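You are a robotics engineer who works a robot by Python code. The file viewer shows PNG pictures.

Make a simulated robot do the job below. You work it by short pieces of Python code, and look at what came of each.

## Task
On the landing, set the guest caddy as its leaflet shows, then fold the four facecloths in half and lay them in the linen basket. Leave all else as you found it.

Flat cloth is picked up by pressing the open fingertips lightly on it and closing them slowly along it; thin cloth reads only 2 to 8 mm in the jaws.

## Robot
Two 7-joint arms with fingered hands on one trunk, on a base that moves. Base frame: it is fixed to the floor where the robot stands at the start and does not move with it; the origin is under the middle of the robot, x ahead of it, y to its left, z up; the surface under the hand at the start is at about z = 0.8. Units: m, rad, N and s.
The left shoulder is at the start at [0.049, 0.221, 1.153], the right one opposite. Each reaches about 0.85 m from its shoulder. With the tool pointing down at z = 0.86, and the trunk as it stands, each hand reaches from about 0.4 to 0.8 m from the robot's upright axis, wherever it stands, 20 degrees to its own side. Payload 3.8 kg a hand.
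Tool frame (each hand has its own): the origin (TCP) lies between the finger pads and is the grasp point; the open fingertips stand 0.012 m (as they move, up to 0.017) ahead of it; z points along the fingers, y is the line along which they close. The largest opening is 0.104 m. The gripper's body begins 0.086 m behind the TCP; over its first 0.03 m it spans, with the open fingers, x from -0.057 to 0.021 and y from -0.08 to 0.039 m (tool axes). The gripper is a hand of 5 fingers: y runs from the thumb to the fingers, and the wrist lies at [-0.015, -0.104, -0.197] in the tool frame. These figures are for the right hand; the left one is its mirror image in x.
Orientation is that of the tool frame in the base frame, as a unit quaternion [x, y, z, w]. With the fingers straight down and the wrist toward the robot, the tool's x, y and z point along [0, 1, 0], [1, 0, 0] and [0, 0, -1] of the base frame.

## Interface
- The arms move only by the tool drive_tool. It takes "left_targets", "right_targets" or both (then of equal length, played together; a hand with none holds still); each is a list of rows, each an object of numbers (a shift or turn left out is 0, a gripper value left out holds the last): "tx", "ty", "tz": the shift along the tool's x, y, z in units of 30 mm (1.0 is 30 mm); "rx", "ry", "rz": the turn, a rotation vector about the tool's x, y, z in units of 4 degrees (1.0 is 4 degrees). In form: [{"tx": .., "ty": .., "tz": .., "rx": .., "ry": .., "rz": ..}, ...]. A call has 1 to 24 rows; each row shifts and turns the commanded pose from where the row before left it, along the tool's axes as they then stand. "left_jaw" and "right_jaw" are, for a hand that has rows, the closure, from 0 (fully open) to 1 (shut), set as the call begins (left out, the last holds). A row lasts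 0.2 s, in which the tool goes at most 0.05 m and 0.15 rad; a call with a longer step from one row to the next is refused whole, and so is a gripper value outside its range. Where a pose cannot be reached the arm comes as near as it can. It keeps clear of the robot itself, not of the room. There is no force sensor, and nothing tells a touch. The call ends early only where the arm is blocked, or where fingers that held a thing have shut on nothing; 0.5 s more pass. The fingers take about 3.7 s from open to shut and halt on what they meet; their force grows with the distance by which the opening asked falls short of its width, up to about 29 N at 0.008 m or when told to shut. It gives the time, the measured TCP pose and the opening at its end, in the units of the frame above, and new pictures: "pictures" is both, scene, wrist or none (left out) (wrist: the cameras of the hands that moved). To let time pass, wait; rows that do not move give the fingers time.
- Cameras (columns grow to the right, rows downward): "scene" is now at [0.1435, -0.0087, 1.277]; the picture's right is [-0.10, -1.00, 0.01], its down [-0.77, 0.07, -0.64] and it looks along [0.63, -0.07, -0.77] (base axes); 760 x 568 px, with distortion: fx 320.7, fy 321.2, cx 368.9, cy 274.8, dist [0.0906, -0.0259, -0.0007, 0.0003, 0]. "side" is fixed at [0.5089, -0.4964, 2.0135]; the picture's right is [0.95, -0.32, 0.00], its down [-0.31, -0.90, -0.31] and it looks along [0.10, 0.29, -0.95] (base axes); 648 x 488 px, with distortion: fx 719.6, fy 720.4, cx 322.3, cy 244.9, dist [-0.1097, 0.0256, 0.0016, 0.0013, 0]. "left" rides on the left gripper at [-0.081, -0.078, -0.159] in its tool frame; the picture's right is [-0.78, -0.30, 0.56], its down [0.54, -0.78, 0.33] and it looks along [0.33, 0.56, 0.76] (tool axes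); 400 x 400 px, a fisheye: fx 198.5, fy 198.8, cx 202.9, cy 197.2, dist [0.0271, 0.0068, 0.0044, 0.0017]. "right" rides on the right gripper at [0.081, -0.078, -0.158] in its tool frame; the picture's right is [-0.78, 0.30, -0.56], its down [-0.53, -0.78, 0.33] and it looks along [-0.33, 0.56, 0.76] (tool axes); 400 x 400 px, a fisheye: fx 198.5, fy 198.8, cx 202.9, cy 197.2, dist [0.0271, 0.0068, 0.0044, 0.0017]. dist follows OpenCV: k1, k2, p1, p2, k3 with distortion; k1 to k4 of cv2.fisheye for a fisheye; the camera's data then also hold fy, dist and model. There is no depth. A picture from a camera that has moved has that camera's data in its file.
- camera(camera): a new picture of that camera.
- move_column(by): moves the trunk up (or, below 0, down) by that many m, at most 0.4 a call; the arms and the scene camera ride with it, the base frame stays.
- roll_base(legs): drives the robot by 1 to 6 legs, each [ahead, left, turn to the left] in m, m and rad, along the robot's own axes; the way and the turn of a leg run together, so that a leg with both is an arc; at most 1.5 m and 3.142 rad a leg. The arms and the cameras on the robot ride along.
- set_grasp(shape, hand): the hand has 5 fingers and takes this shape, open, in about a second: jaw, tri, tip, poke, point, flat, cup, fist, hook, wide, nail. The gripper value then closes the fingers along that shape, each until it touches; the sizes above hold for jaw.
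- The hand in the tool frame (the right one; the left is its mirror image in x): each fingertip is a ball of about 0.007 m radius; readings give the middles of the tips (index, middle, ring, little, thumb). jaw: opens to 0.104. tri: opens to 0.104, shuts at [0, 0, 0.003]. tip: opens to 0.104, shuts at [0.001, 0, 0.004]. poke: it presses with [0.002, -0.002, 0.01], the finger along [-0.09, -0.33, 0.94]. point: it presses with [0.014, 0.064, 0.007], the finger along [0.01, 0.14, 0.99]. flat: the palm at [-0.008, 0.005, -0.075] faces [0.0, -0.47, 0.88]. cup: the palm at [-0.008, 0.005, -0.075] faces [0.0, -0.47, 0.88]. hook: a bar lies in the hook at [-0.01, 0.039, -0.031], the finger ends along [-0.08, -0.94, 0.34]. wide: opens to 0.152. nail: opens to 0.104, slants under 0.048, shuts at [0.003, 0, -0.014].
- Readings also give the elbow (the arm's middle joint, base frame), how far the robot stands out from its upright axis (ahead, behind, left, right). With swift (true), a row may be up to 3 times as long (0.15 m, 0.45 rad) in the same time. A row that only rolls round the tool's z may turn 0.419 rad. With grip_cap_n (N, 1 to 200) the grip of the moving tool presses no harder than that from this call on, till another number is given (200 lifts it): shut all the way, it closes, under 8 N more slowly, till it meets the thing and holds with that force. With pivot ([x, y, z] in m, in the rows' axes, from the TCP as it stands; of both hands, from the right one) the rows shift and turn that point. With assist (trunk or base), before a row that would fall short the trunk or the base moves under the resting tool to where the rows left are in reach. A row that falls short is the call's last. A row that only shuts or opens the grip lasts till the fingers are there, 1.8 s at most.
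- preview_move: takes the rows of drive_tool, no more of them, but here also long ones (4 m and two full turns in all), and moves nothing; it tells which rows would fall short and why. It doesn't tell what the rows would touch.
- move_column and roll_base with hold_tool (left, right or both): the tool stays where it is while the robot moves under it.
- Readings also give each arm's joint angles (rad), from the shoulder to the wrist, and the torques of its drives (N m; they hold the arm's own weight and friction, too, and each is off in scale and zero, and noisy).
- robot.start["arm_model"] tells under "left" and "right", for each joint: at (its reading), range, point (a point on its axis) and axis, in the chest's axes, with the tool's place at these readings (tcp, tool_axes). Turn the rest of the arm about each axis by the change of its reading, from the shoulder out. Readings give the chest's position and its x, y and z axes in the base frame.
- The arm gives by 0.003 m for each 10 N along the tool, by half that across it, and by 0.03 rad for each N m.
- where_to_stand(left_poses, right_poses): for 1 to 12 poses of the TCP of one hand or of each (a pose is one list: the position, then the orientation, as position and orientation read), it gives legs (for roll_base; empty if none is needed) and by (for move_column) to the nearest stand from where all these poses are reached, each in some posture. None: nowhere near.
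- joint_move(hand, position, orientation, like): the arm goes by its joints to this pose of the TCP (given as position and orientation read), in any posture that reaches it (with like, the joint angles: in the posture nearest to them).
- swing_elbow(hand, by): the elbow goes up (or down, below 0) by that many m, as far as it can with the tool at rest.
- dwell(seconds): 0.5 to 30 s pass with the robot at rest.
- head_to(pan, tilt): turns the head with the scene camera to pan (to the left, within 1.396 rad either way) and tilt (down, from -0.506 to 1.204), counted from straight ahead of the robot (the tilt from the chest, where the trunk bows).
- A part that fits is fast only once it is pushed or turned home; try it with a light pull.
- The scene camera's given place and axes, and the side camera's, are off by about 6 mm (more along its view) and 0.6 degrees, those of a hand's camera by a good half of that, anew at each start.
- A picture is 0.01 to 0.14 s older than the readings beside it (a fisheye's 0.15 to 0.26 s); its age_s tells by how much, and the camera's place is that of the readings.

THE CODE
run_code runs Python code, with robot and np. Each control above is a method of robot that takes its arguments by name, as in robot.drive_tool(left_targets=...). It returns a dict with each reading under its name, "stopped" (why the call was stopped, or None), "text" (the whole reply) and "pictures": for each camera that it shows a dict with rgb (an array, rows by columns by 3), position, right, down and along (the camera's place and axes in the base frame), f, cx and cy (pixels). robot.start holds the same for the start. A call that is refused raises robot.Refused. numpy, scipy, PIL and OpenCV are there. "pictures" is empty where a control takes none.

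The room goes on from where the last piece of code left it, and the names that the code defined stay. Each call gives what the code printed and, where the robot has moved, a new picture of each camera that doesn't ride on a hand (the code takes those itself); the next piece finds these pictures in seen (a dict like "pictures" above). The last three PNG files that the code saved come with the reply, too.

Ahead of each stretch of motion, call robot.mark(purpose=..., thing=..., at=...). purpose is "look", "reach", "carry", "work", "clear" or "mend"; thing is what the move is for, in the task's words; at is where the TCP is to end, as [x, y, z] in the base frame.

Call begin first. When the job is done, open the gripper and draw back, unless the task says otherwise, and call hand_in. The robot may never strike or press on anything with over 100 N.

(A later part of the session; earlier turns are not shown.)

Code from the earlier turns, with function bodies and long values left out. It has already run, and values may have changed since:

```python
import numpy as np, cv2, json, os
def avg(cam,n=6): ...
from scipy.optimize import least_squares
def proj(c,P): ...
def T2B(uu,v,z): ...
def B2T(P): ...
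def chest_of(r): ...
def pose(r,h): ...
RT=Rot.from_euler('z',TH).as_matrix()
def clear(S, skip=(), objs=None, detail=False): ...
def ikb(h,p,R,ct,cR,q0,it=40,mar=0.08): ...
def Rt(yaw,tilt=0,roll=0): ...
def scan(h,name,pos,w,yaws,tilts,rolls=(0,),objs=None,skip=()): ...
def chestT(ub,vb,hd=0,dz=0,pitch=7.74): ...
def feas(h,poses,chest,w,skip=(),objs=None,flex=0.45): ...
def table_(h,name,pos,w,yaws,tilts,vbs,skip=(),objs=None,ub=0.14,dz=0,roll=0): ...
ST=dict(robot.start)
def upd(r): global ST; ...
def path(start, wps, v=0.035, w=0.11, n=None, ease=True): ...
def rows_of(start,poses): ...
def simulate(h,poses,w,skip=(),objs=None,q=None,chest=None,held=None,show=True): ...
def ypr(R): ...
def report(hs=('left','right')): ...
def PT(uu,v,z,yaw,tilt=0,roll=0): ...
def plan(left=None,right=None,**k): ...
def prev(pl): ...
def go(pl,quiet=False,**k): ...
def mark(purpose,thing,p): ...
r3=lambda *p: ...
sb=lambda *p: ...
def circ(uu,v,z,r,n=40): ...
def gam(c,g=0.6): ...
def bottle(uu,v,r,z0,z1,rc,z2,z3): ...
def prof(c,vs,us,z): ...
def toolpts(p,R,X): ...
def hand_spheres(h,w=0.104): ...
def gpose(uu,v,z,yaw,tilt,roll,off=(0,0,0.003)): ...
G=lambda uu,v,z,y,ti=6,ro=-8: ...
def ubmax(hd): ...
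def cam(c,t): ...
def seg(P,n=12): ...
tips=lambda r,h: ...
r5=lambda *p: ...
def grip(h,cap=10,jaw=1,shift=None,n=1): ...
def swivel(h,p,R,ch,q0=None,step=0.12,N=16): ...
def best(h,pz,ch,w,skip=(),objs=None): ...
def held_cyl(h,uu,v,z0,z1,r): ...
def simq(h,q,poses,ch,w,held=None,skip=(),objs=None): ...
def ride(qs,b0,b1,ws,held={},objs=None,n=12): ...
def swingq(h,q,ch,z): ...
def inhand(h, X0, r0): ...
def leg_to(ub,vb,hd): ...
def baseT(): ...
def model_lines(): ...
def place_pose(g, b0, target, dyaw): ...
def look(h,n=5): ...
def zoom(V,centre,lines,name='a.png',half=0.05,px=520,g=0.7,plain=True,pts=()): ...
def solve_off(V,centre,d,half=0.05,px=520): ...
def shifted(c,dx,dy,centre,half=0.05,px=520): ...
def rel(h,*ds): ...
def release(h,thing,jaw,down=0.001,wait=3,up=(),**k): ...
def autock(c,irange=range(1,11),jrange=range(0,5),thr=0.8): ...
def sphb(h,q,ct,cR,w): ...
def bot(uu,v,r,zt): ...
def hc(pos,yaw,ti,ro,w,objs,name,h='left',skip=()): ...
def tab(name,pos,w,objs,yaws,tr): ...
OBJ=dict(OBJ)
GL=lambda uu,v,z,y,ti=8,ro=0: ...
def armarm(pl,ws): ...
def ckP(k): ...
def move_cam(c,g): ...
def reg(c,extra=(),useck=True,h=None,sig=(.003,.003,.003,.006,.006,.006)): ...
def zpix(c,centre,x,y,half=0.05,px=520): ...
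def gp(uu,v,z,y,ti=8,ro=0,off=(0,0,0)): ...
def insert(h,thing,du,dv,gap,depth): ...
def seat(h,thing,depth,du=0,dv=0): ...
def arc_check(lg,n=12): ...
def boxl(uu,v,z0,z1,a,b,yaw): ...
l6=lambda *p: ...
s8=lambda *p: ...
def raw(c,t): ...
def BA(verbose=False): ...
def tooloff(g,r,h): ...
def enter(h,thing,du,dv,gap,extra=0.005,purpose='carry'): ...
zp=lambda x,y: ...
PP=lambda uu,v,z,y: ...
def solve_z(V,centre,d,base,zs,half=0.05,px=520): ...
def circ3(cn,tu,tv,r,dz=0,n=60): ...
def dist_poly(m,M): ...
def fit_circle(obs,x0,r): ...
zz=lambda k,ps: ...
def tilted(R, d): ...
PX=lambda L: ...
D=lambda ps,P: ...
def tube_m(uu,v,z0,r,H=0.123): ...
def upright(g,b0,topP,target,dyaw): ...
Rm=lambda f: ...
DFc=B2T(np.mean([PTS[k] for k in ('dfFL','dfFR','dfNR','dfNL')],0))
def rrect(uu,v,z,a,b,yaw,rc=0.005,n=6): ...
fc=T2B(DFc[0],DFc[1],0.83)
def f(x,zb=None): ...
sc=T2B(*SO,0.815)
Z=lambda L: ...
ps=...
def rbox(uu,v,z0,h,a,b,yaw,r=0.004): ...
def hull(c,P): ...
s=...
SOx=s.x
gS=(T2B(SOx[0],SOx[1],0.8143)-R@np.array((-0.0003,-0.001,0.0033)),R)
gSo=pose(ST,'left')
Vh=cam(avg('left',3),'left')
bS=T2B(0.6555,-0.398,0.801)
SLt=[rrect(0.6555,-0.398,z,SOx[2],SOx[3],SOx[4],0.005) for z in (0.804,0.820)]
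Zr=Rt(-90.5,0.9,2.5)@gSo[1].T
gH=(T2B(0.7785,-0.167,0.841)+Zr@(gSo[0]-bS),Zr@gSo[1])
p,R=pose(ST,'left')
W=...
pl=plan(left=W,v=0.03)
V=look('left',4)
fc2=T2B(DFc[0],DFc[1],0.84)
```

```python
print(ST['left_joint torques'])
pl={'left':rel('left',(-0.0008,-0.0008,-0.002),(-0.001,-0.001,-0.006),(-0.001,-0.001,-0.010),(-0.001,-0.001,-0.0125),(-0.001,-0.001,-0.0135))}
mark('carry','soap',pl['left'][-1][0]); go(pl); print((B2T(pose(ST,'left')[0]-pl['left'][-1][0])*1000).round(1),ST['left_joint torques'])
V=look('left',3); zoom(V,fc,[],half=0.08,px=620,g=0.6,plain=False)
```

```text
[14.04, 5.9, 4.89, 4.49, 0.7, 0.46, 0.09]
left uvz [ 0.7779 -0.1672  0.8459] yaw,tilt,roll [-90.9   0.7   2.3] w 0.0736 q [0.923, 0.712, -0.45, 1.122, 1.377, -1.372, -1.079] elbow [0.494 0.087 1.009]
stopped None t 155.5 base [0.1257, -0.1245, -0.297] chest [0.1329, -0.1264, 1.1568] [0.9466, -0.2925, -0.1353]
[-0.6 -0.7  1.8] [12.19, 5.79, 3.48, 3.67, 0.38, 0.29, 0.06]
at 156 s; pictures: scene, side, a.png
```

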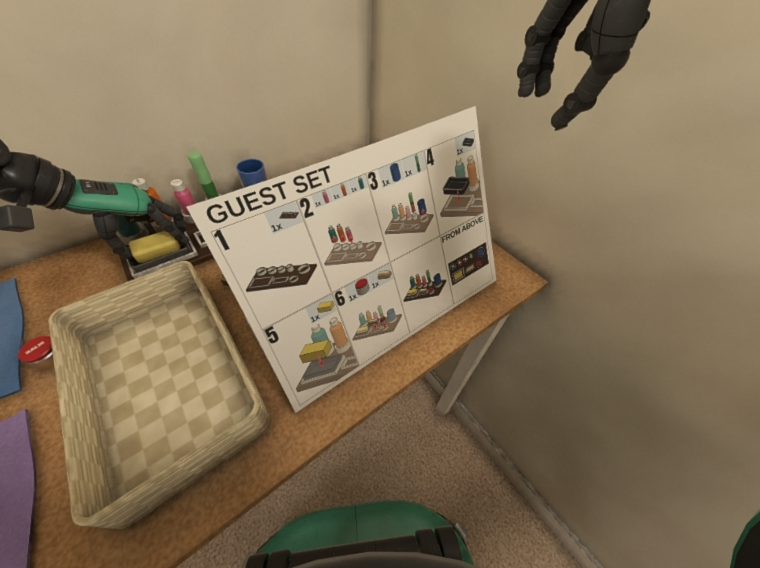

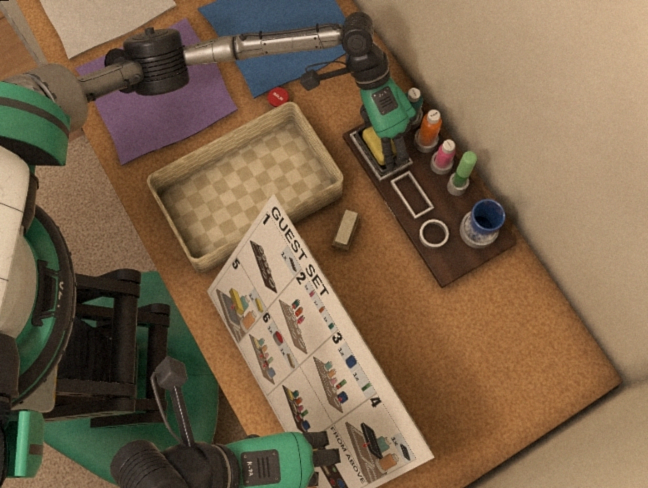

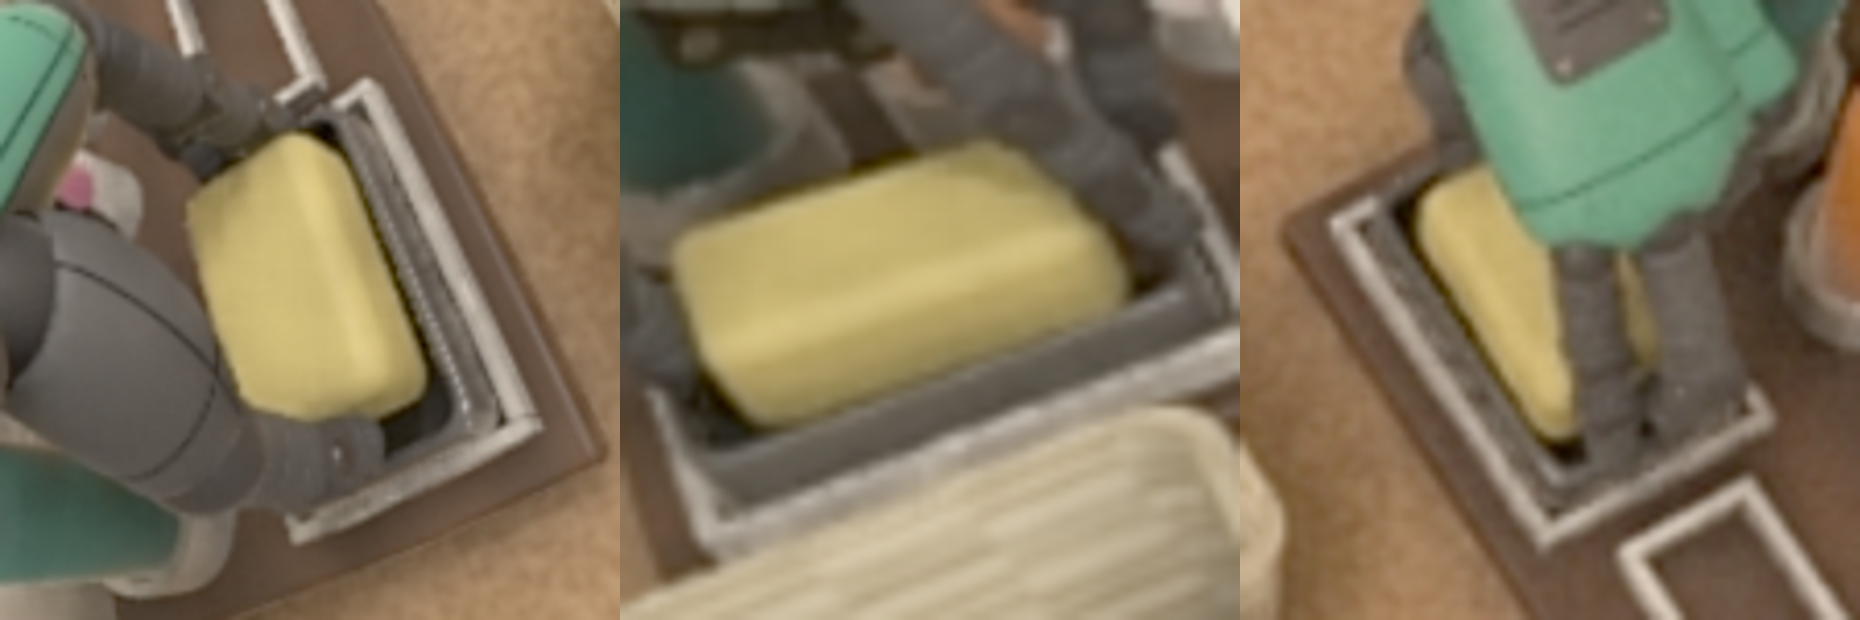

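```python
OBJ['soap']=('b',DFc[0],DFc[1],0.02,0.036,0.844,0)
ch=chest_of(ST); qn=np.array(ST['left_joint angles'])
def test(g,w,skip,q0=None,h='left'):
    p0,R0=pose(ST,h); q=np.array([ST[h+'_joint angles']]) if q0 is None else q0[None]
    for pp,RR in path((p0,R0),[g],v=0.06,w=0.2): q,e=ikb(h,pp[None],RR[None],ch[0],ch[1],q,it=15,mar=0.03)
    S,P=sphb(h,q,ch[0],ch[1],w); return clear(S[0],skip,None,True)[:2],round(float(e[0]),4),q[0].round(2),round(float(np.linalg.norm(P[0,5]-P[0,1])),3)
BA_=(0.6717,0.0186)
for y in (-60,-45,-30,-15,0): print('pick',y,test(gp(*BA_,0.823,y,2,0),0.06,('balm','table')))
for y,ti,ro in ((-100,2,8),(-90,2,8),(-80,2,5),(-70,2,2),(-60,2,0),(0,2,0),(10,2,0),(20,2,0),(10,8,0)): print('place',y,ti,ro,test(gp(0.7711,-0.3537,0.8385,y,ti,ro),0.052,('balm','ring_balm','caddy')))
for y,ti,ro in ((-51,2,0),(-51,6,0)): print('brush',y,ti,ro,test(gp(0.647,-0.265,0.818,y,ti,ro),0.05,('brush','table')))
for y,ti,ro in ((0,2,0),(0,6,0),(0,10,0)): print('brushP',y,ti,ro,test(gp(0.780,-0.272,0.834,y,ti,ro),0.04,('brush','caddy')))
```

```text
pick -60 ([(-0.0039, 'bL', 3), (-0.0035, 'bF', 0)], 0.0, array([-0.49,  1.12,  0.52,  1.86,  1.55, -0.93, -0.6 ]), 0.418)
pick -45 ([(0.0039, 'bF', 3), (0.0042, 'bL', 3)], 0.0, array([-0.55,  1.07,  0.56,  1.98,  1.27, -0.88, -0.2 ]), 0.392)
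pick -30 ([(0.0138, 'bF', 3), (0.0139, 'bL', 3)], 0.0, array([-0.57,  1.05,  0.55,  2.07,  0.97, -0.9 ,  0.24]), 0.369)
pick -15 ([(0.0223, 'bL', 4), (0.0235, 'bF', 4)], 0.0, array([-0.51,  1.02,  0.47,  2.14,  0.7 , -1.02,  0.62]), 0.352)
pick 0 ([(0.0198, 'bL', 22), (0.0291, 'bF', 4)], 0.0, array([-0.42,  1.04,  0.36,  2.17,  0.51, -1.2 ,  0.96]), 0.342)
place -100 2 8 ([(0.0104, 'cup', 15), (0.0269, 'table', 19)], 0.0, array([ 1.22,  0.28, -0.62,  0.68,  1.24, -1.22, -1.22]), 0.605)
place -90 2 8 ([(0.0118, 'cup', 15), (0.0241, 'ring_cup', 5)], 0.0, array([ 1.14,  0.33, -0.63,  0.87,  1.14, -1.15, -0.96]), 0.588)
place -80 2 5 ([(0.013, 'cup', 15), (0.0181, 'ring_cup', 5)], 0.0, array([ 1.12,  0.34, -0.64,  0.93,  1.07, -1.11, -0.72]), 0.581)
place -70 2 2 ([(0.0127, 'ring_cup', 5), (0.0153, 'cup', 17)], 0.0, array([ 1.09,  0.36, -0.64,  0.99,  0.98, -1.09, -0.48]), 0.575)
place -60 2 0 ([(0.0078, 'cup', 7), (0.0082, 'ring_cup', 5)], 0.0, array([ 1.06,  0.37, -0.65,  1.05,  0.87, -1.07, -0.23]), 0.566)
place 0 2 0 ([(0.0011, 'cup', 2), (0.0052, 'ring_cup', 0)], 0.0, array([ 1.05,  0.19, -0.69,  1.09,  0.07, -1.4 ,  1.01]), 0.561)
place 10 2 0 ([(0.0067, 'cup', 2), (0.008, 'ring_cup', 0)], 0.0, array([ 1.09,  0.12, -0.69,  1.  , -0.  , -1.48,  1.16]), 0.573)
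place 20 2 0 ([(0.0121, 'ring_cup', 0), (0.0138, 'cup', 2)], 0.0, array([ 1.14,  0.05, -0.68,  0.87, -0.07, -1.54,  1.3 ]), 0.587)
place 10 8 0 ([(0.0087, 'cup', 2), (0.0091, 'ring_cup', 0)], 0.0, array([ 1.02,  0.11, -0.67,  1.07, -0.15, -1.47,  1.18]), 0.564)
brush -51 2 0 ([(0.0112, 'leaflet', 37), (0.0126, 'bR', 22)], 0.0, array([ 0.56,  0.7 , -0.54,  1.88,  0.66, -1.17,  0.27]), 0.416)
brush -51 6 0 ([(0.0082, 'leaflet', 37), (0.0094, 'bR', 22)], 0.0, array([ 0.49,  0.71, -0.5 ,  1.91,  0.62, -1.1 ,  0.27]), 0.407)
brushP 0 2 0 ([(0.0184, 'ring_green', 1), (0.0184, 'ring_pink', 6)], 0.0, array([ 0.9 ,  0.4 , -0.61,  1.36,  0.15, -1.43,  0.95]), 0.521)
brushP 0 6 0 ([(0.0119, 'bL', 51), (0.02, 'ring_green', 1)], 0.0, array([ 0.85,  0.39, -0.59,  1.41,  0.05, -1.41,  0.97]), 0.512)
brushP 0 10 0 ([(0.002, 'bL', 51), (0.019, 'table', 19)], 0.0, array([ 0.79,  0.37, -0.56,  1.45, -0.04, -1.38,  0.98]), 0.504)
at 156 s; pictures: none, as the robot has not moved
```

```python
pl={'left':rel('left',(0,0,0.002),(0,0,0.0022),(0,0,0.0022),(0,0,0.003),(0,0,0.012),(-0.001,0,0.026),(-0.005,0.006,0.042))}; mark('clear','soap',pl['left'][-1][0]); go(pl,left_jaw=0.14)
gB=gp(*BA_,0.8225,-25,1.5,2,off=(0.003,0.0,0.003))
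W=[PT(0.745,-0.09,0.915,-68,1,2),PT(0.69,0.005,0.905,-34,1.5,2),(gB[0]+np.array((0,0,0.035)),gB[1])]
pl=plan(left=W,v=0.036,w=0.12); simulate('left',pl['left'],0.075); prev(pl)
V=look('left',2); zoom(V,fc,[],half=0.08,px=500,g=0.6,plain=False)
```

```text
left uvz [ 0.773 -0.16   0.886] yaw,tilt,roll [-90.9   0.7   2.3] w 0.0907 q [0.942, 0.756, -0.426, 1.206, 1.393, -1.44, -1.009] elbow [0.496 0.098 1.019]
stopped None t 157.4 base [0.1257, -0.1245, -0.297] chest [0.1333, -0.1262, 1.1567] [0.9466, -0.2926, -0.1357]
left n 12 worst [((0.021, 'bF', 0), 11, 3.4500689327384634e-16), ((0.0225, 'bF', 0), 10, 2.1129218633404342e-16), ((0.032, 'bL', 19), 6, 1.4665608724482434e-16)] maxerr 0.0000 
   q [-0.42  0.93  0.55  2.16  0.85 -1.13  0.29] elbow [0.312 0.264 1.001] reach 0.346
every row is in reach
at 157 s; pictures: scene, side, a.png
```

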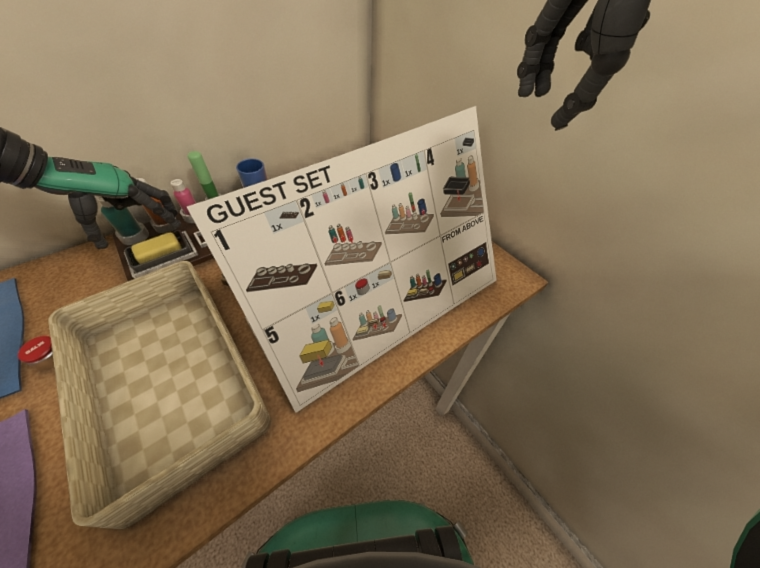

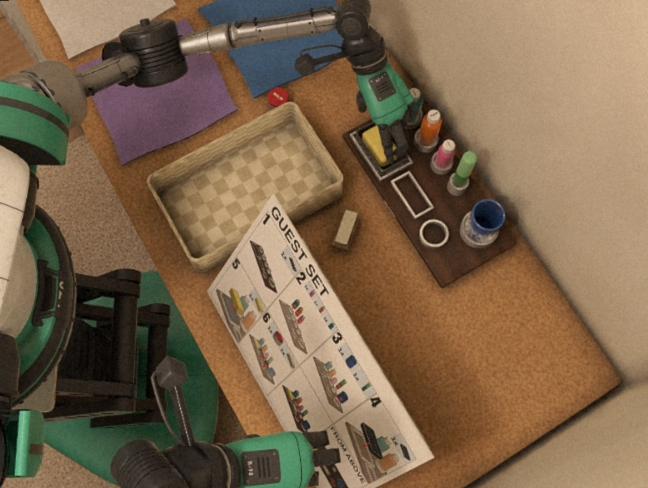

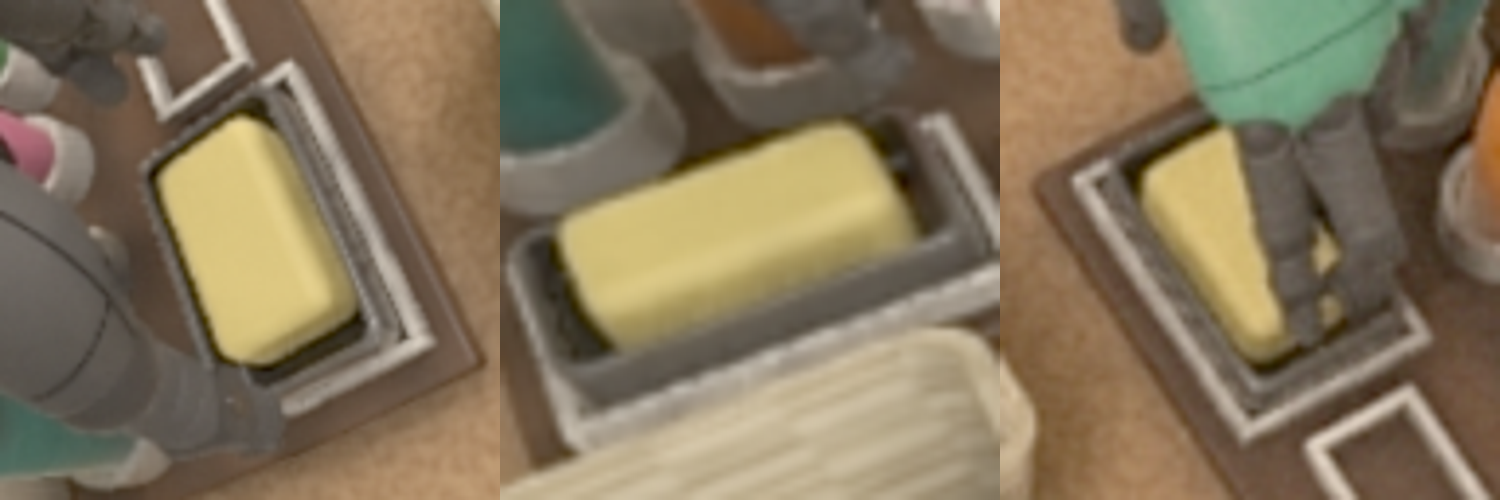

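```python
mark('reach','balm jar',gB[0]); go(pl,left_jaw=0.42)
V=look('left',4); print(B2T(tips(ST,'left')).round(4)); bc=T2B(*BA_,0.825)
zoom(V,bc,[circ(*BA_,0.831,0.02),circ(*BA_,0.804,0.02)],half=0.06,px=620,pts=list(tips(ST,'left')))
```

```text
left uvz [0.6697 0.0164 0.8571] yaw,tilt,roll [-24.8   1.7   1.6] w 0.0611 q [-0.403, 0.908, 0.538, 2.159, 0.838, -1.143, 0.278] elbow [0.309 0.26  0.996]
stopped None t 160.6 base [0.1257, -0.1245, -0.297] chest [0.133, -0.126, 1.158] [0.9468, -0.2926, -0.1344]
[[ 0.699  -0.0069  0.8541]
 [ 0.7068  0.0092  0.8545]
 [ 0.6723  0.041   0.9124]
 [ 0.6757  0.0515  0.9187]
 [ 0.6354  0.0322  0.8527]]
at 161 s; pictures: scene, side, a.png
```

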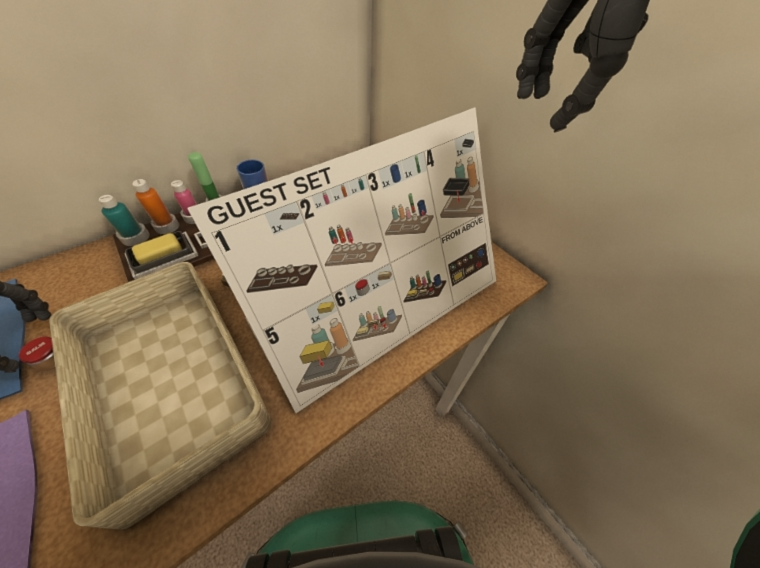

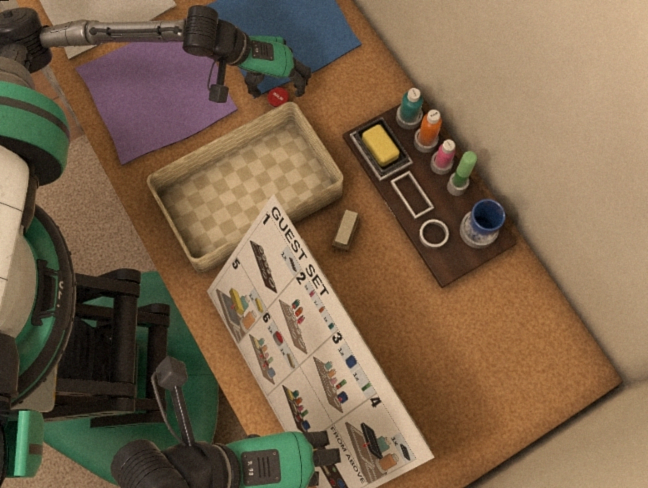

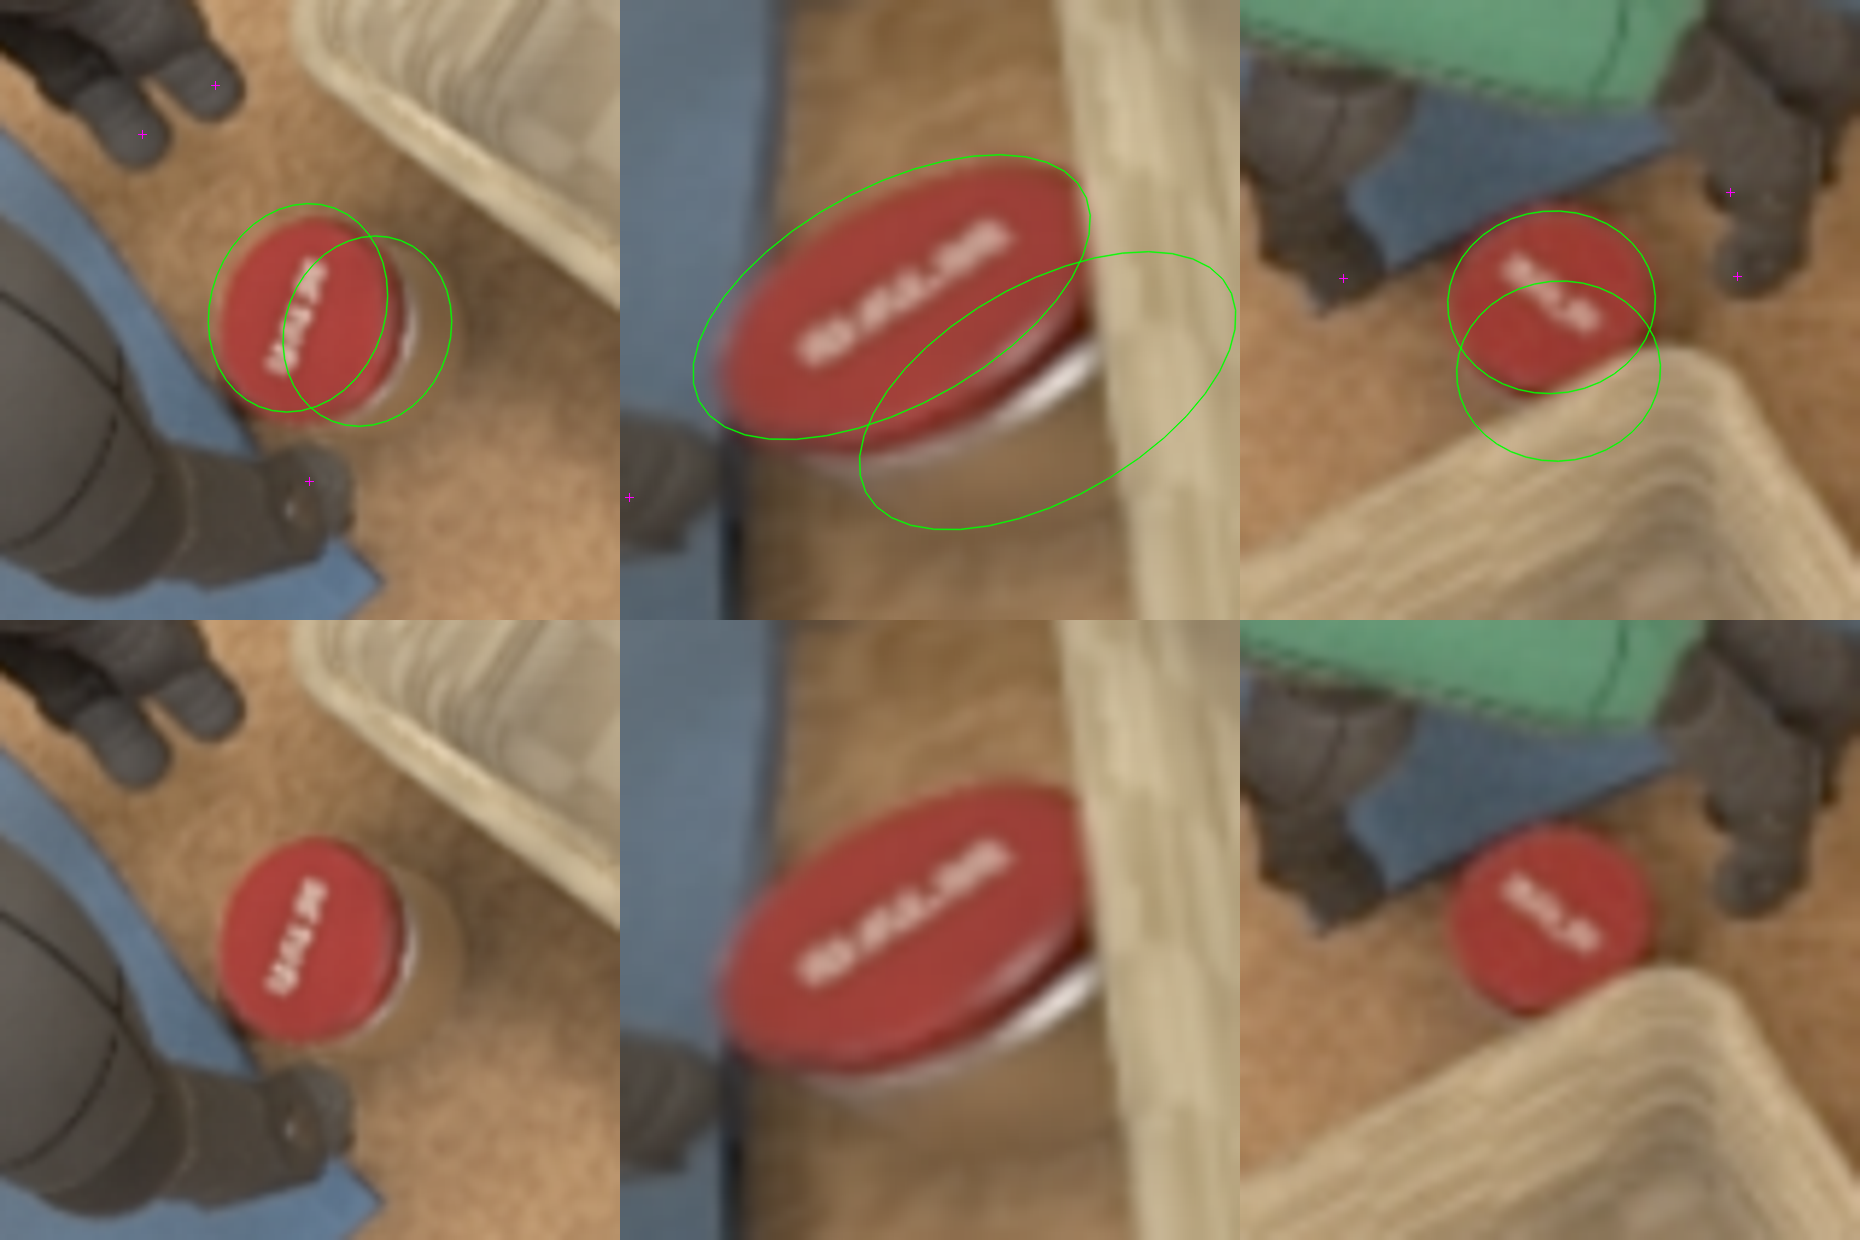

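```python
Vh=V['hand']; Z=lambda L:[np.array(zpix(Vh,bc,x,y,0.06,620)) for x,y in L]
a_=Z([(218,335),(235,260),(275,225),(320,216)]); b_=Z([(400,290),(400,345),(370,400),(310,424)]); c_=Z([(440,262),(463,320),(450,390),(405,432)])
for z0 in (0.799,0.801,0.803):
    s=least_squares(lambda x:np.array([dist_poly(p,proj(Vh,circ(x[0],x[1],z0+z,x[2]))) for ps,z in ((a_,x[3]),(b_,x[3]-0.004),(c_,0.001)) for p in ps]),[0.67,0.019,0.02,0.027],x_scale=1e-3); print(z0,s.x,np.sqrt((s.fun**2).mean()))
    if z0==0.801: BAx=s.x
R=Rt(-25,1.5,2); gB=(T2B(BAx[0],BAx[1],0.8195)-R@np.array((-0.0003,-0.0005,0.0035)),R)
pl={'left':path(pose(ST,'left'),[(gB[0]+np.array((0,0,0.018)),R),gB],n=5)}; simulate('left',pl['left'],0.061,skip=('balm',))
mark('reach','balm jar',gB[0]); go(pl); grip('left',cap=10)
gBa=pose(ST,'left'); print(B2T(tips(ST,'left')).round(4))
Vh=cam(avg('left',3),'left'); BLt=[circ(BAx[0],BAx[1],z,BAx[2]) for z in (0.802,0.801+BAx[3])]
zoom({'hand':Vh},bc,BLt,half=0.06,px=800,pts=list(tips(ST,'left')),plain=False)
```

```text
0.799 [0.6692 0.0192 0.0199 0.0314] 0.41048137641814986
0.801 [0.6681 0.0188 0.0197 0.0311] 0.4114093536313808
0.803 [0.667  0.0184 0.0195 0.0309] 0.41237303566309896
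left n 5 worst [((0.008, 'table', 19), 4, 1.9768640872619555e-16), ((0.0111, 'table', 19), 3, 5.587826538492851e-17), ((0.015, 'bL', 3), 2, 2.499362710317247e-16)] maxerr 0.0000 
   q [-0.42  0.88  0.47  2.12  0.78 -1.06  0.26] elbow [0.302 0.258 0.989] reach 0.357
left uvz [0.6685 0.0196 0.8226] yaw,tilt,roll [-25.3   1.2   2.3] w 0.0611 q [-0.415, 0.88, 0.471, 2.114, 0.784, -1.07, 0.255] elbow [0.302 0.257 0.989]
stopped None t 161.8 base [0.1257, -0.1245, -0.297] chest [0.133, -0.126, 1.158] [0.9468, -0.2926, -0.1344]
left uvz [0.6685 0.0196 0.8227] yaw,tilt,roll [-25.2   1.1   2.2] w 0.0323 q [-0.415, 0.88, 0.471, 2.115, 0.784, -1.068, 0.257] elbow [0.302 0.257 0.989]
stopped None t 163.8 base [0.1257, -0.1245, -0.297] chest [0.133, -0.126, 1.158] [0.9468, -0.2926, -0.1344]
[[-0.0087, 0.0209, 0.0043], [0.0093, 0.0219, 0.0038], [0.0249, -0.0069, -0.0601], [0.0362, -0.0075, -0.0662], [0.0, -0.0272, 0.0029]]
[[0.6838 0.0029 0.8185]
 [0.6924 0.0187 0.8197]
 [0.6708 0.0435 0.8835]
 [0.6748 0.0538 0.8901]
 [0.644  0.0312 0.8193]]
at 164 s; pictures: scene, side, a.png
```

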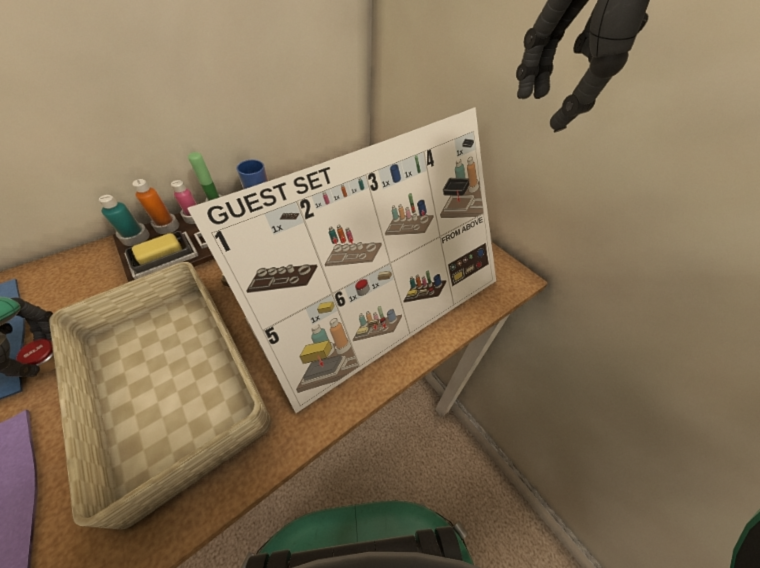

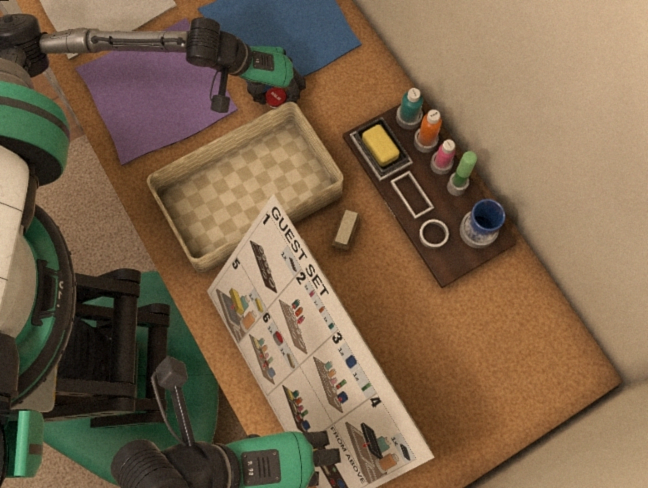

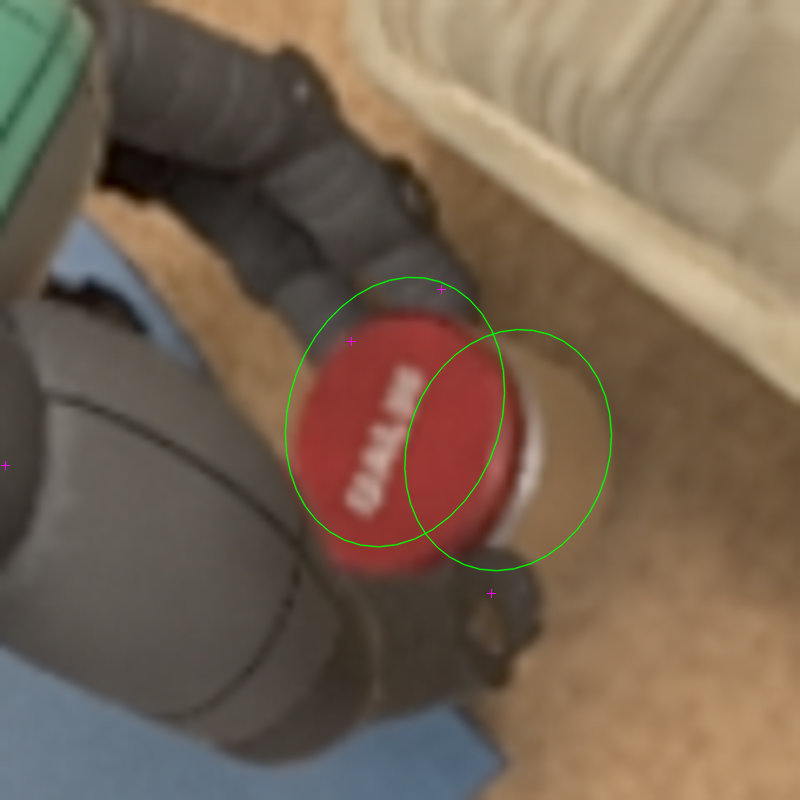

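```python
Z=lambda L:[np.array(zpix(Vh,bc,x,y,0.06,800)) for x,y in L]
a_=Z([(294,460),(310,385),(360,322),(420,312)]); b_=Z([(522,410),(520,470),(480,540),(400,576)]); c_=Z([(580,380),(610,450),(595,520),(555,565)])
z0=0.801
s=least_squares(lambda x:np.array([dist_poly(p,proj(Vh,circ(x[0],x[1],z0+z,x[2]))) for ps,z in ((a_,x[3]),(b_,x[3]-0.004),(c_,0.001)) for p in ps]),[0.67,0.019,0.02,0.027],x_scale=1e-3); print(s.x,np.sqrt((s.fun**2).mean()))
cen=B2T(gBa[0]+gBa[1]@np.array((0.0002,-0.0022,0.0035))); print(cen)
bB=T2B((cen[0]+s.x[0])/2,(cen[1]+s.x[1])/2,0.801); BLt=[circ(*B2T(bB)[:2],z,0.0193) for z in (0.801,0.83)]
Zr=Rt(-80,1.1,3.5)@gBa[1].T
gH=(T2B(0.7711-0.0025,-0.3537-0.001,0.8296-0.002+0.007)+Zr@(gBa[0]-bB),Zr@gBa[1]); print(B2T(gH[0]))
p,R=pose(ST,'left'); held=np.array([[*(R.T@(bB+np.array((0,0,0.014))-p)),0.022]])
W=[(p+RT@np.array((0.003,0.002,0.025)),R),PT(0.715,-0.005,0.888,-35,1,2),PT(0.757,-0.15,0.897,-58,1,3),(gH[0]+RT@np.array((-0.004,0.03,0.022)),Rt(-78,1.1,3.5)),gH]
pl=plan(left=W,v=0.035,w=0.12); simulate('left',pl['left'][1:-2],0.033,skip=('balm',),held=held); simulate('left',pl['left'][1:],0.033,skip=('balm',)); prev(pl)
```

```text
[0.6658 0.0217 0.0194 0.0291] 0.3339822254926346
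[0.6667 0.0208 0.8192]
[ 0.768  -0.3576  0.8563]
left n 13 worst [((0.0112, 'bL', 58), 1, 1.6149593178151917e-16), ((0.017, 'ring_balm', 58), 12, 2.523955881789621e-16), ((0.0175, 'bL', 0), 0, 2.1242274524407051e-16)] maxerr 0.0000 
   q [ 1.12  0.46 -0.67  1.09  1.11 -1.19 -0.59] elbow [ 0.508 -0.     1.022] reach 0.561
left n 15 worst [((0.0148, 'ring_balm', 19), 14, 1.865193769402278e-16), ((0.0175, 'bL', 0), 0, 2.1242274524407051e-16), ((0.0212, 'ring_balm', 0), 13, 4.3821833242385555e-16)] maxerr 0.0000 
   q [ 1.16  0.35 -0.69  0.91  1.11 -1.14 -0.68] elbow [ 0.507 -0.033  1.028] reach 0.583
every row is in reach
at 164 s; pictures: scene, side
```

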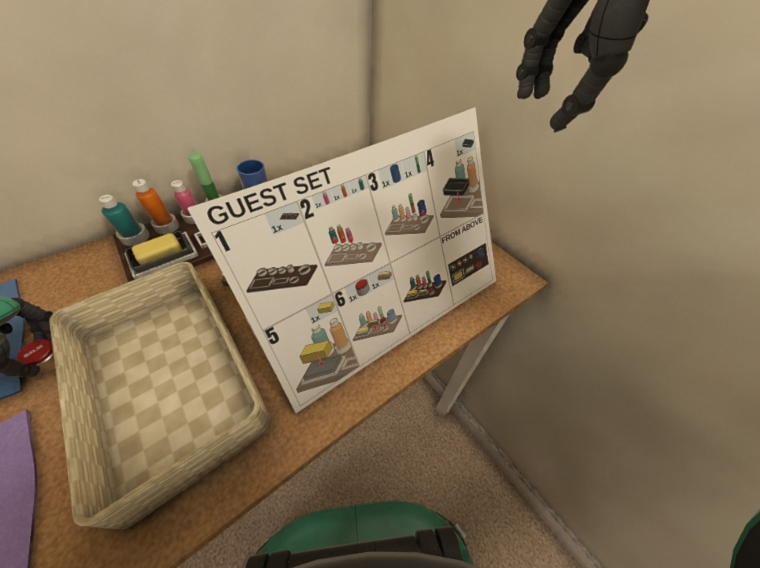

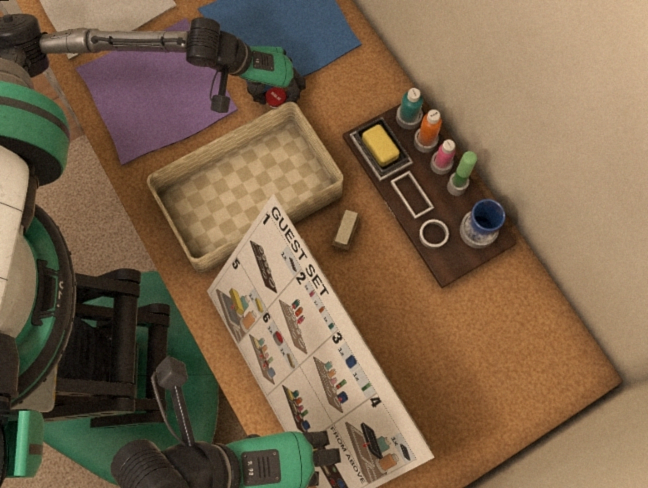

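```python
mark('carry','balm jar',gH[0]); go(pl)
V=look('left',5); V.pop('scene'); c6=T2B(0.7711,-0.3537,0.84)
zoom(V,c6,[np.array(inhand('left',x,gBa)) for x in BLt]+[circ(0.7711,-0.3537,0.8296,0.0215),circ(0.7711,-0.3537,0.8296,0.0255)],half=0.05,px=800,g=0.6)
print(B2T(inhand('left',[bB],gBa)[0]))
```

```text
left uvz [ 0.7688 -0.3568  0.8569] yaw,tilt,roll [-79.8   0.9   3.9] w 0.0323 q [1.154, 0.346, -0.661, 0.925, 1.08, -1.15, -0.682] elbow [ 0.506 -0.034  1.025]
stopped None t 167.5 base [0.1257, -0.1245, -0.297] chest [0.1332, -0.1259, 1.1575] [0.9467, -0.2926, -0.1349]
[ 0.7695 -0.3538  0.8352]
at 168 s; pictures: scene, side, a.png
```

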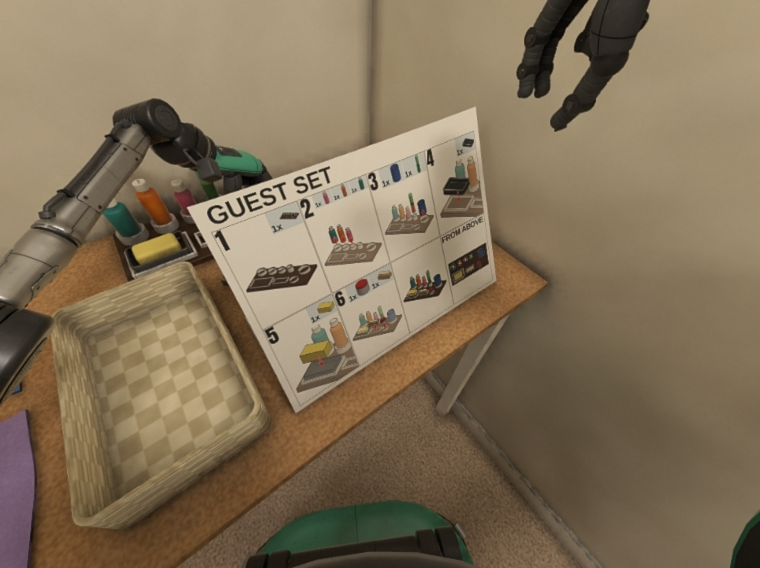

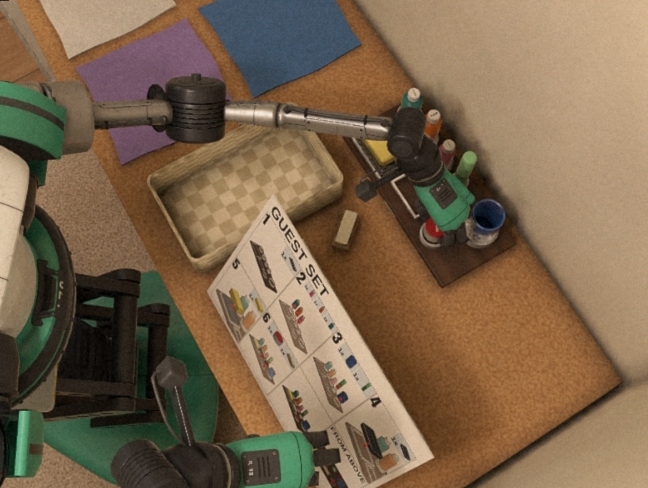

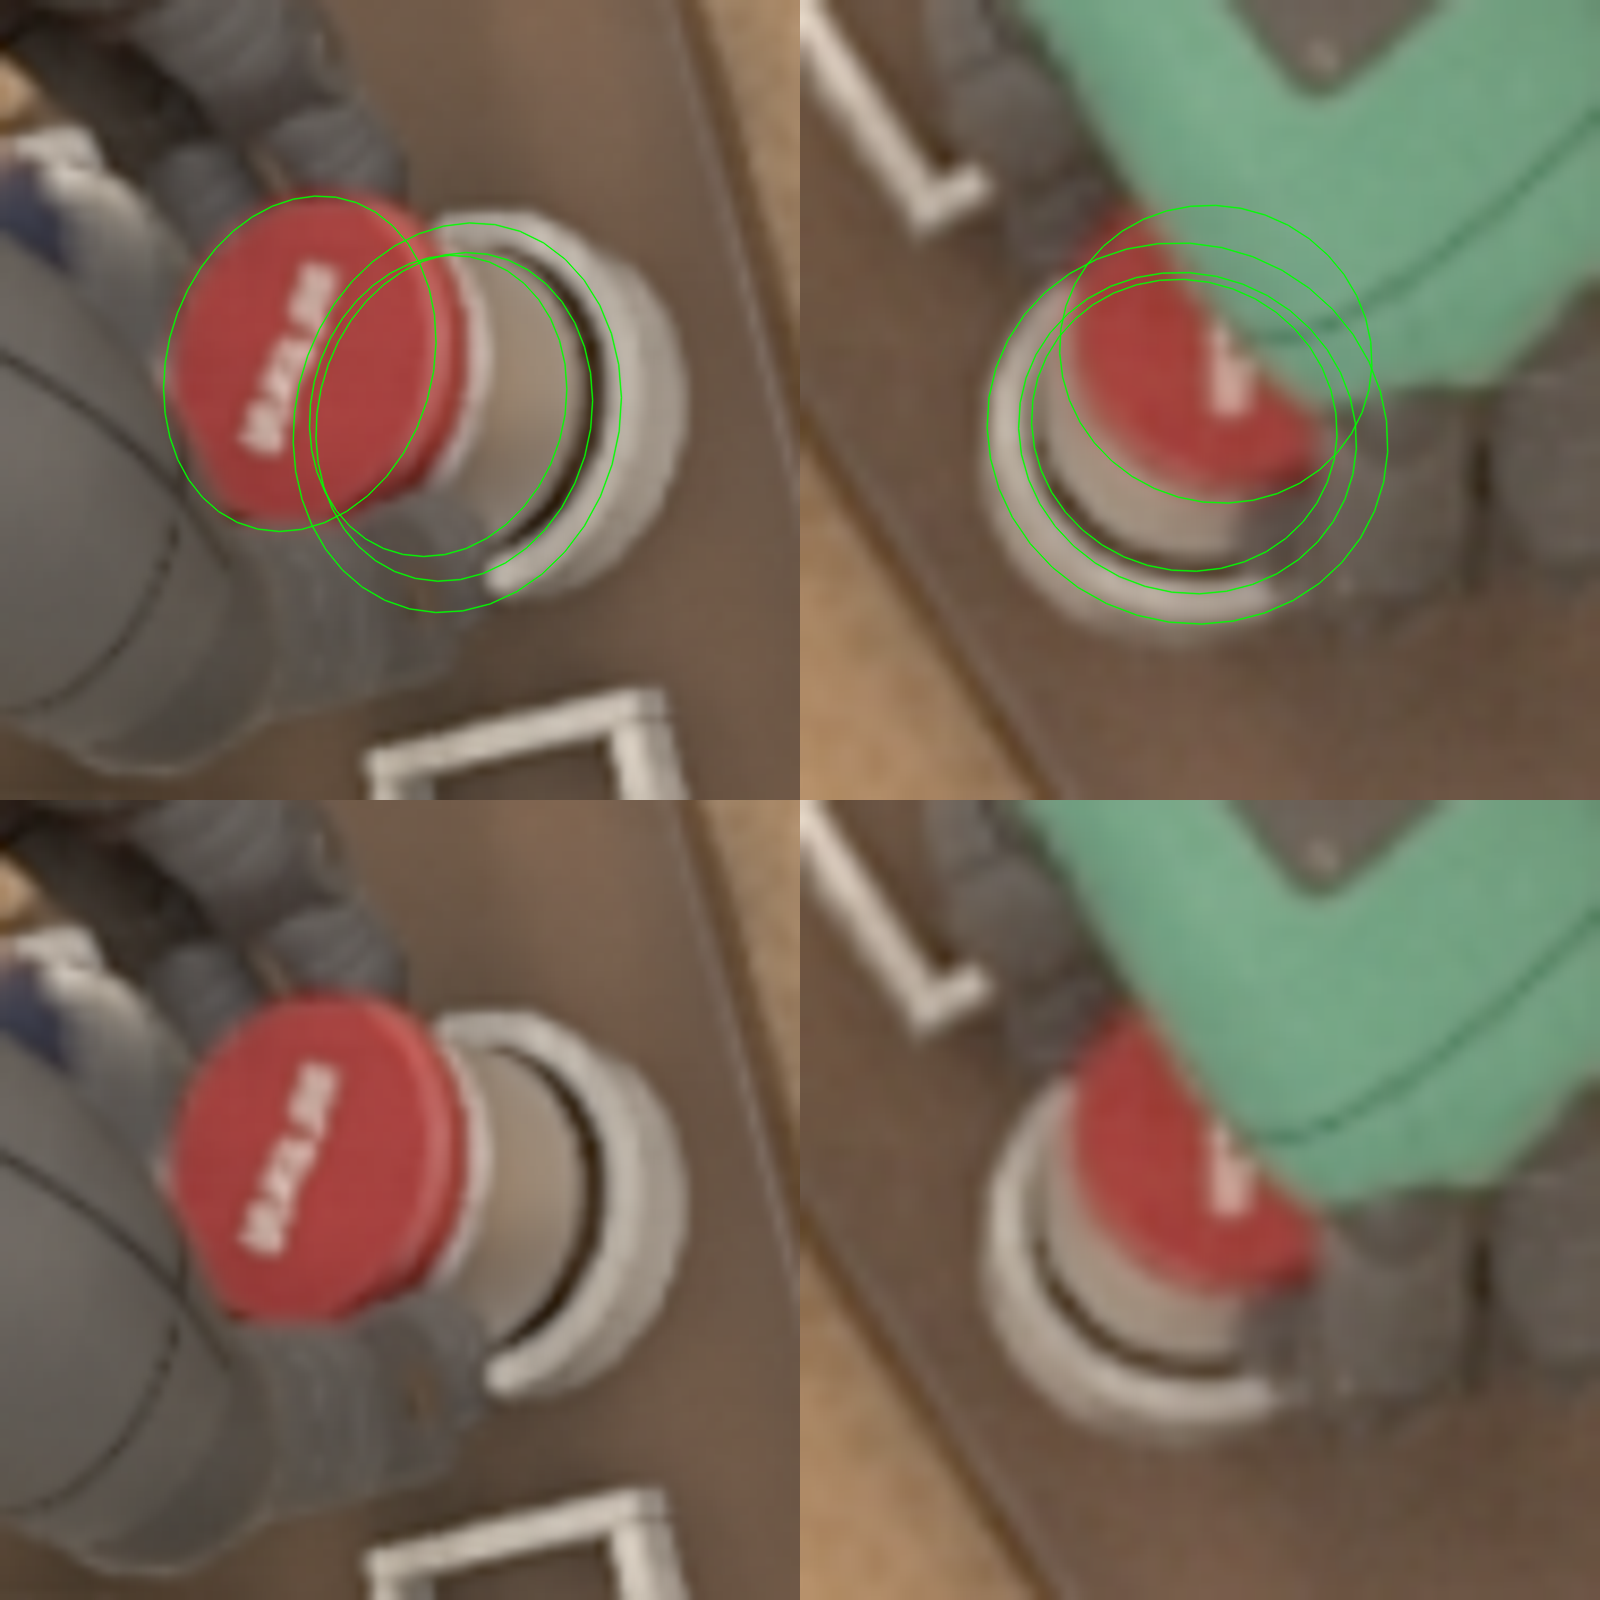

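```python
Z=lambda k,L:[np.array(zpix(V[k],c6,x,y,0.05,800)) for x,y in L]
OB={'hand':dict(ri=[(500,246),(550,272),(590,325),(607,400),(595,470),(560,522),(510,555)],ro=[(445,217),(500,209),(555,222),(598,255),(505,597)],rb=[(640,275),(678,340),(688,410),(672,490),(625,560),(560,597)],
                ft=[(500,254),(540,280),(573,330),(586,400),(575,465),(545,512),(505,540)],lt=[(170,375),(190,285),(245,218),(320,193)],lb=[(445,255),(470,340),(460,420),(425,480)]),
    'side':dict(ri=[(1028,420),(1040,480),(1075,530),(1130,567),(1190,580),(1240,574)],ro=[(1050,295),(1005,355),(985,430)],rb=[(985,490),(1020,570),(1090,625),(1170,645),(1250,630)],
                ft=[(1045,420),(1056,470),(1088,515),(1135,547),(1190,558),(1230,552)],lt=[(1125,208),(1088,250),(1070,310)],lb=[(1085,400),(1130,460),(1210,495),(1280,490)])}
OB={k:{a:Z(k,b) for a,b in d.items()} for k,d in OB.items()}
def f(x,hp):
    du,dv,dz,rj,ri,ro,dep=x[:7]; sh=x[7:11].reshape(2,2); o=[]; U,Vv,zr=0.7711,-0.3537,0.8296
    for i,(k,d) in enumerate(OB.items()):
        c=V[k]; M=dict(ri=circ(U,Vv,zr,ri),ro=circ(U,Vv,zr,ro),rb=circ(U,Vv,zr-dep,ro),ft=circ(U+du,Vv+dv,zr+dz+0.0005,rj),lt=circ(U+du+x[11],Vv+dv+x[12],zr+dz+0.0285,x[13]),lb=circ(U+du+x[11],Vv+dv+x[12],zr+dz+0.025,x[13]))
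        for a_,ps in d.items(): Q=proj(c,M[a_]); o+=[dist_poly(p-sh[i],Q)/0.4 for p in ps]
    return np.r_[o,sh.ravel()/6,(dz-hp[0])/hp[1],x[11]/0.001,x[12]/0.001,(rj-0.0195)/0.0005]
for hp in ((0.007,0.003),(0.007,0.0002),(0.004,0.0002)):
    s=least_squares(f,[0,0,0.007,0.0195,0.021,0.0255,0.011]+[0]*4+[0,0,0.0193],x_scale=[1e-3]*7+[1]*4+[1e-3]*3,args=(hp,)); print((s.x[:7]*1000).round(1),(s.x[11:]*1000).round(1),np.sqrt((s.fun**2).mean()).round(2))
```

```text
[-0.6  1.   5.3 19.9 20.8 25.8 11.4] [ 1.1 -0.6 20.8] 0.69
[-1.2  1.3  6.9 19.9 20.6 25.9 10.7] [ 0.8 -0.5 20.5] 0.74
[-0.2  0.8  4.1 19.9 20.9 25.8 12. ] [ 1.4 -0.6 21. ] 0.71
at 168 s; pictures: none, as the robot has not moved
```

```python
print(ST['left_joint torques'])
e=enter('left','balm jar',0.0007,-0.001,0.0055,0.005)
V=look('left',4); V.pop('scene')
zoom(V,c6,[np.array(inhand('left',x,gBa)) for x in BLt],half=0.05,px=700,g=0.6)
```

```text
[17.01, 1.15, 4.4, 4.84, 0.48, 0.7, 0.15]
left uvz [ 0.7697 -0.3592  0.8508] yaw,tilt,roll [-79.8   1.2   4. ] w 0.0323 q [1.152, 0.333, -0.661, 0.899, 1.08, -1.131, -0.698] elbow [ 0.504 -0.037  1.024]
stopped None t 169.0 base [0.1257, -0.1245, -0.297] chest [0.1326, -0.126, 1.1577] [0.9468, -0.2925, -0.1342]
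err mm [ 0.2 -1.5  4.4] [[-0.009, 0.0197, 0.0036], [0.0091, 0.0218, 0.0031], [0.0244, -0.0038, -0.0649], [0.0375, -0.0057, -0.0715], [0.0006, -0.0271, 0.0034]] [13.89, 0.6, 2.76, 3.48, 0.2, 0.41, 0.07]
at 169 s; pictures: scene, side, a.png
```

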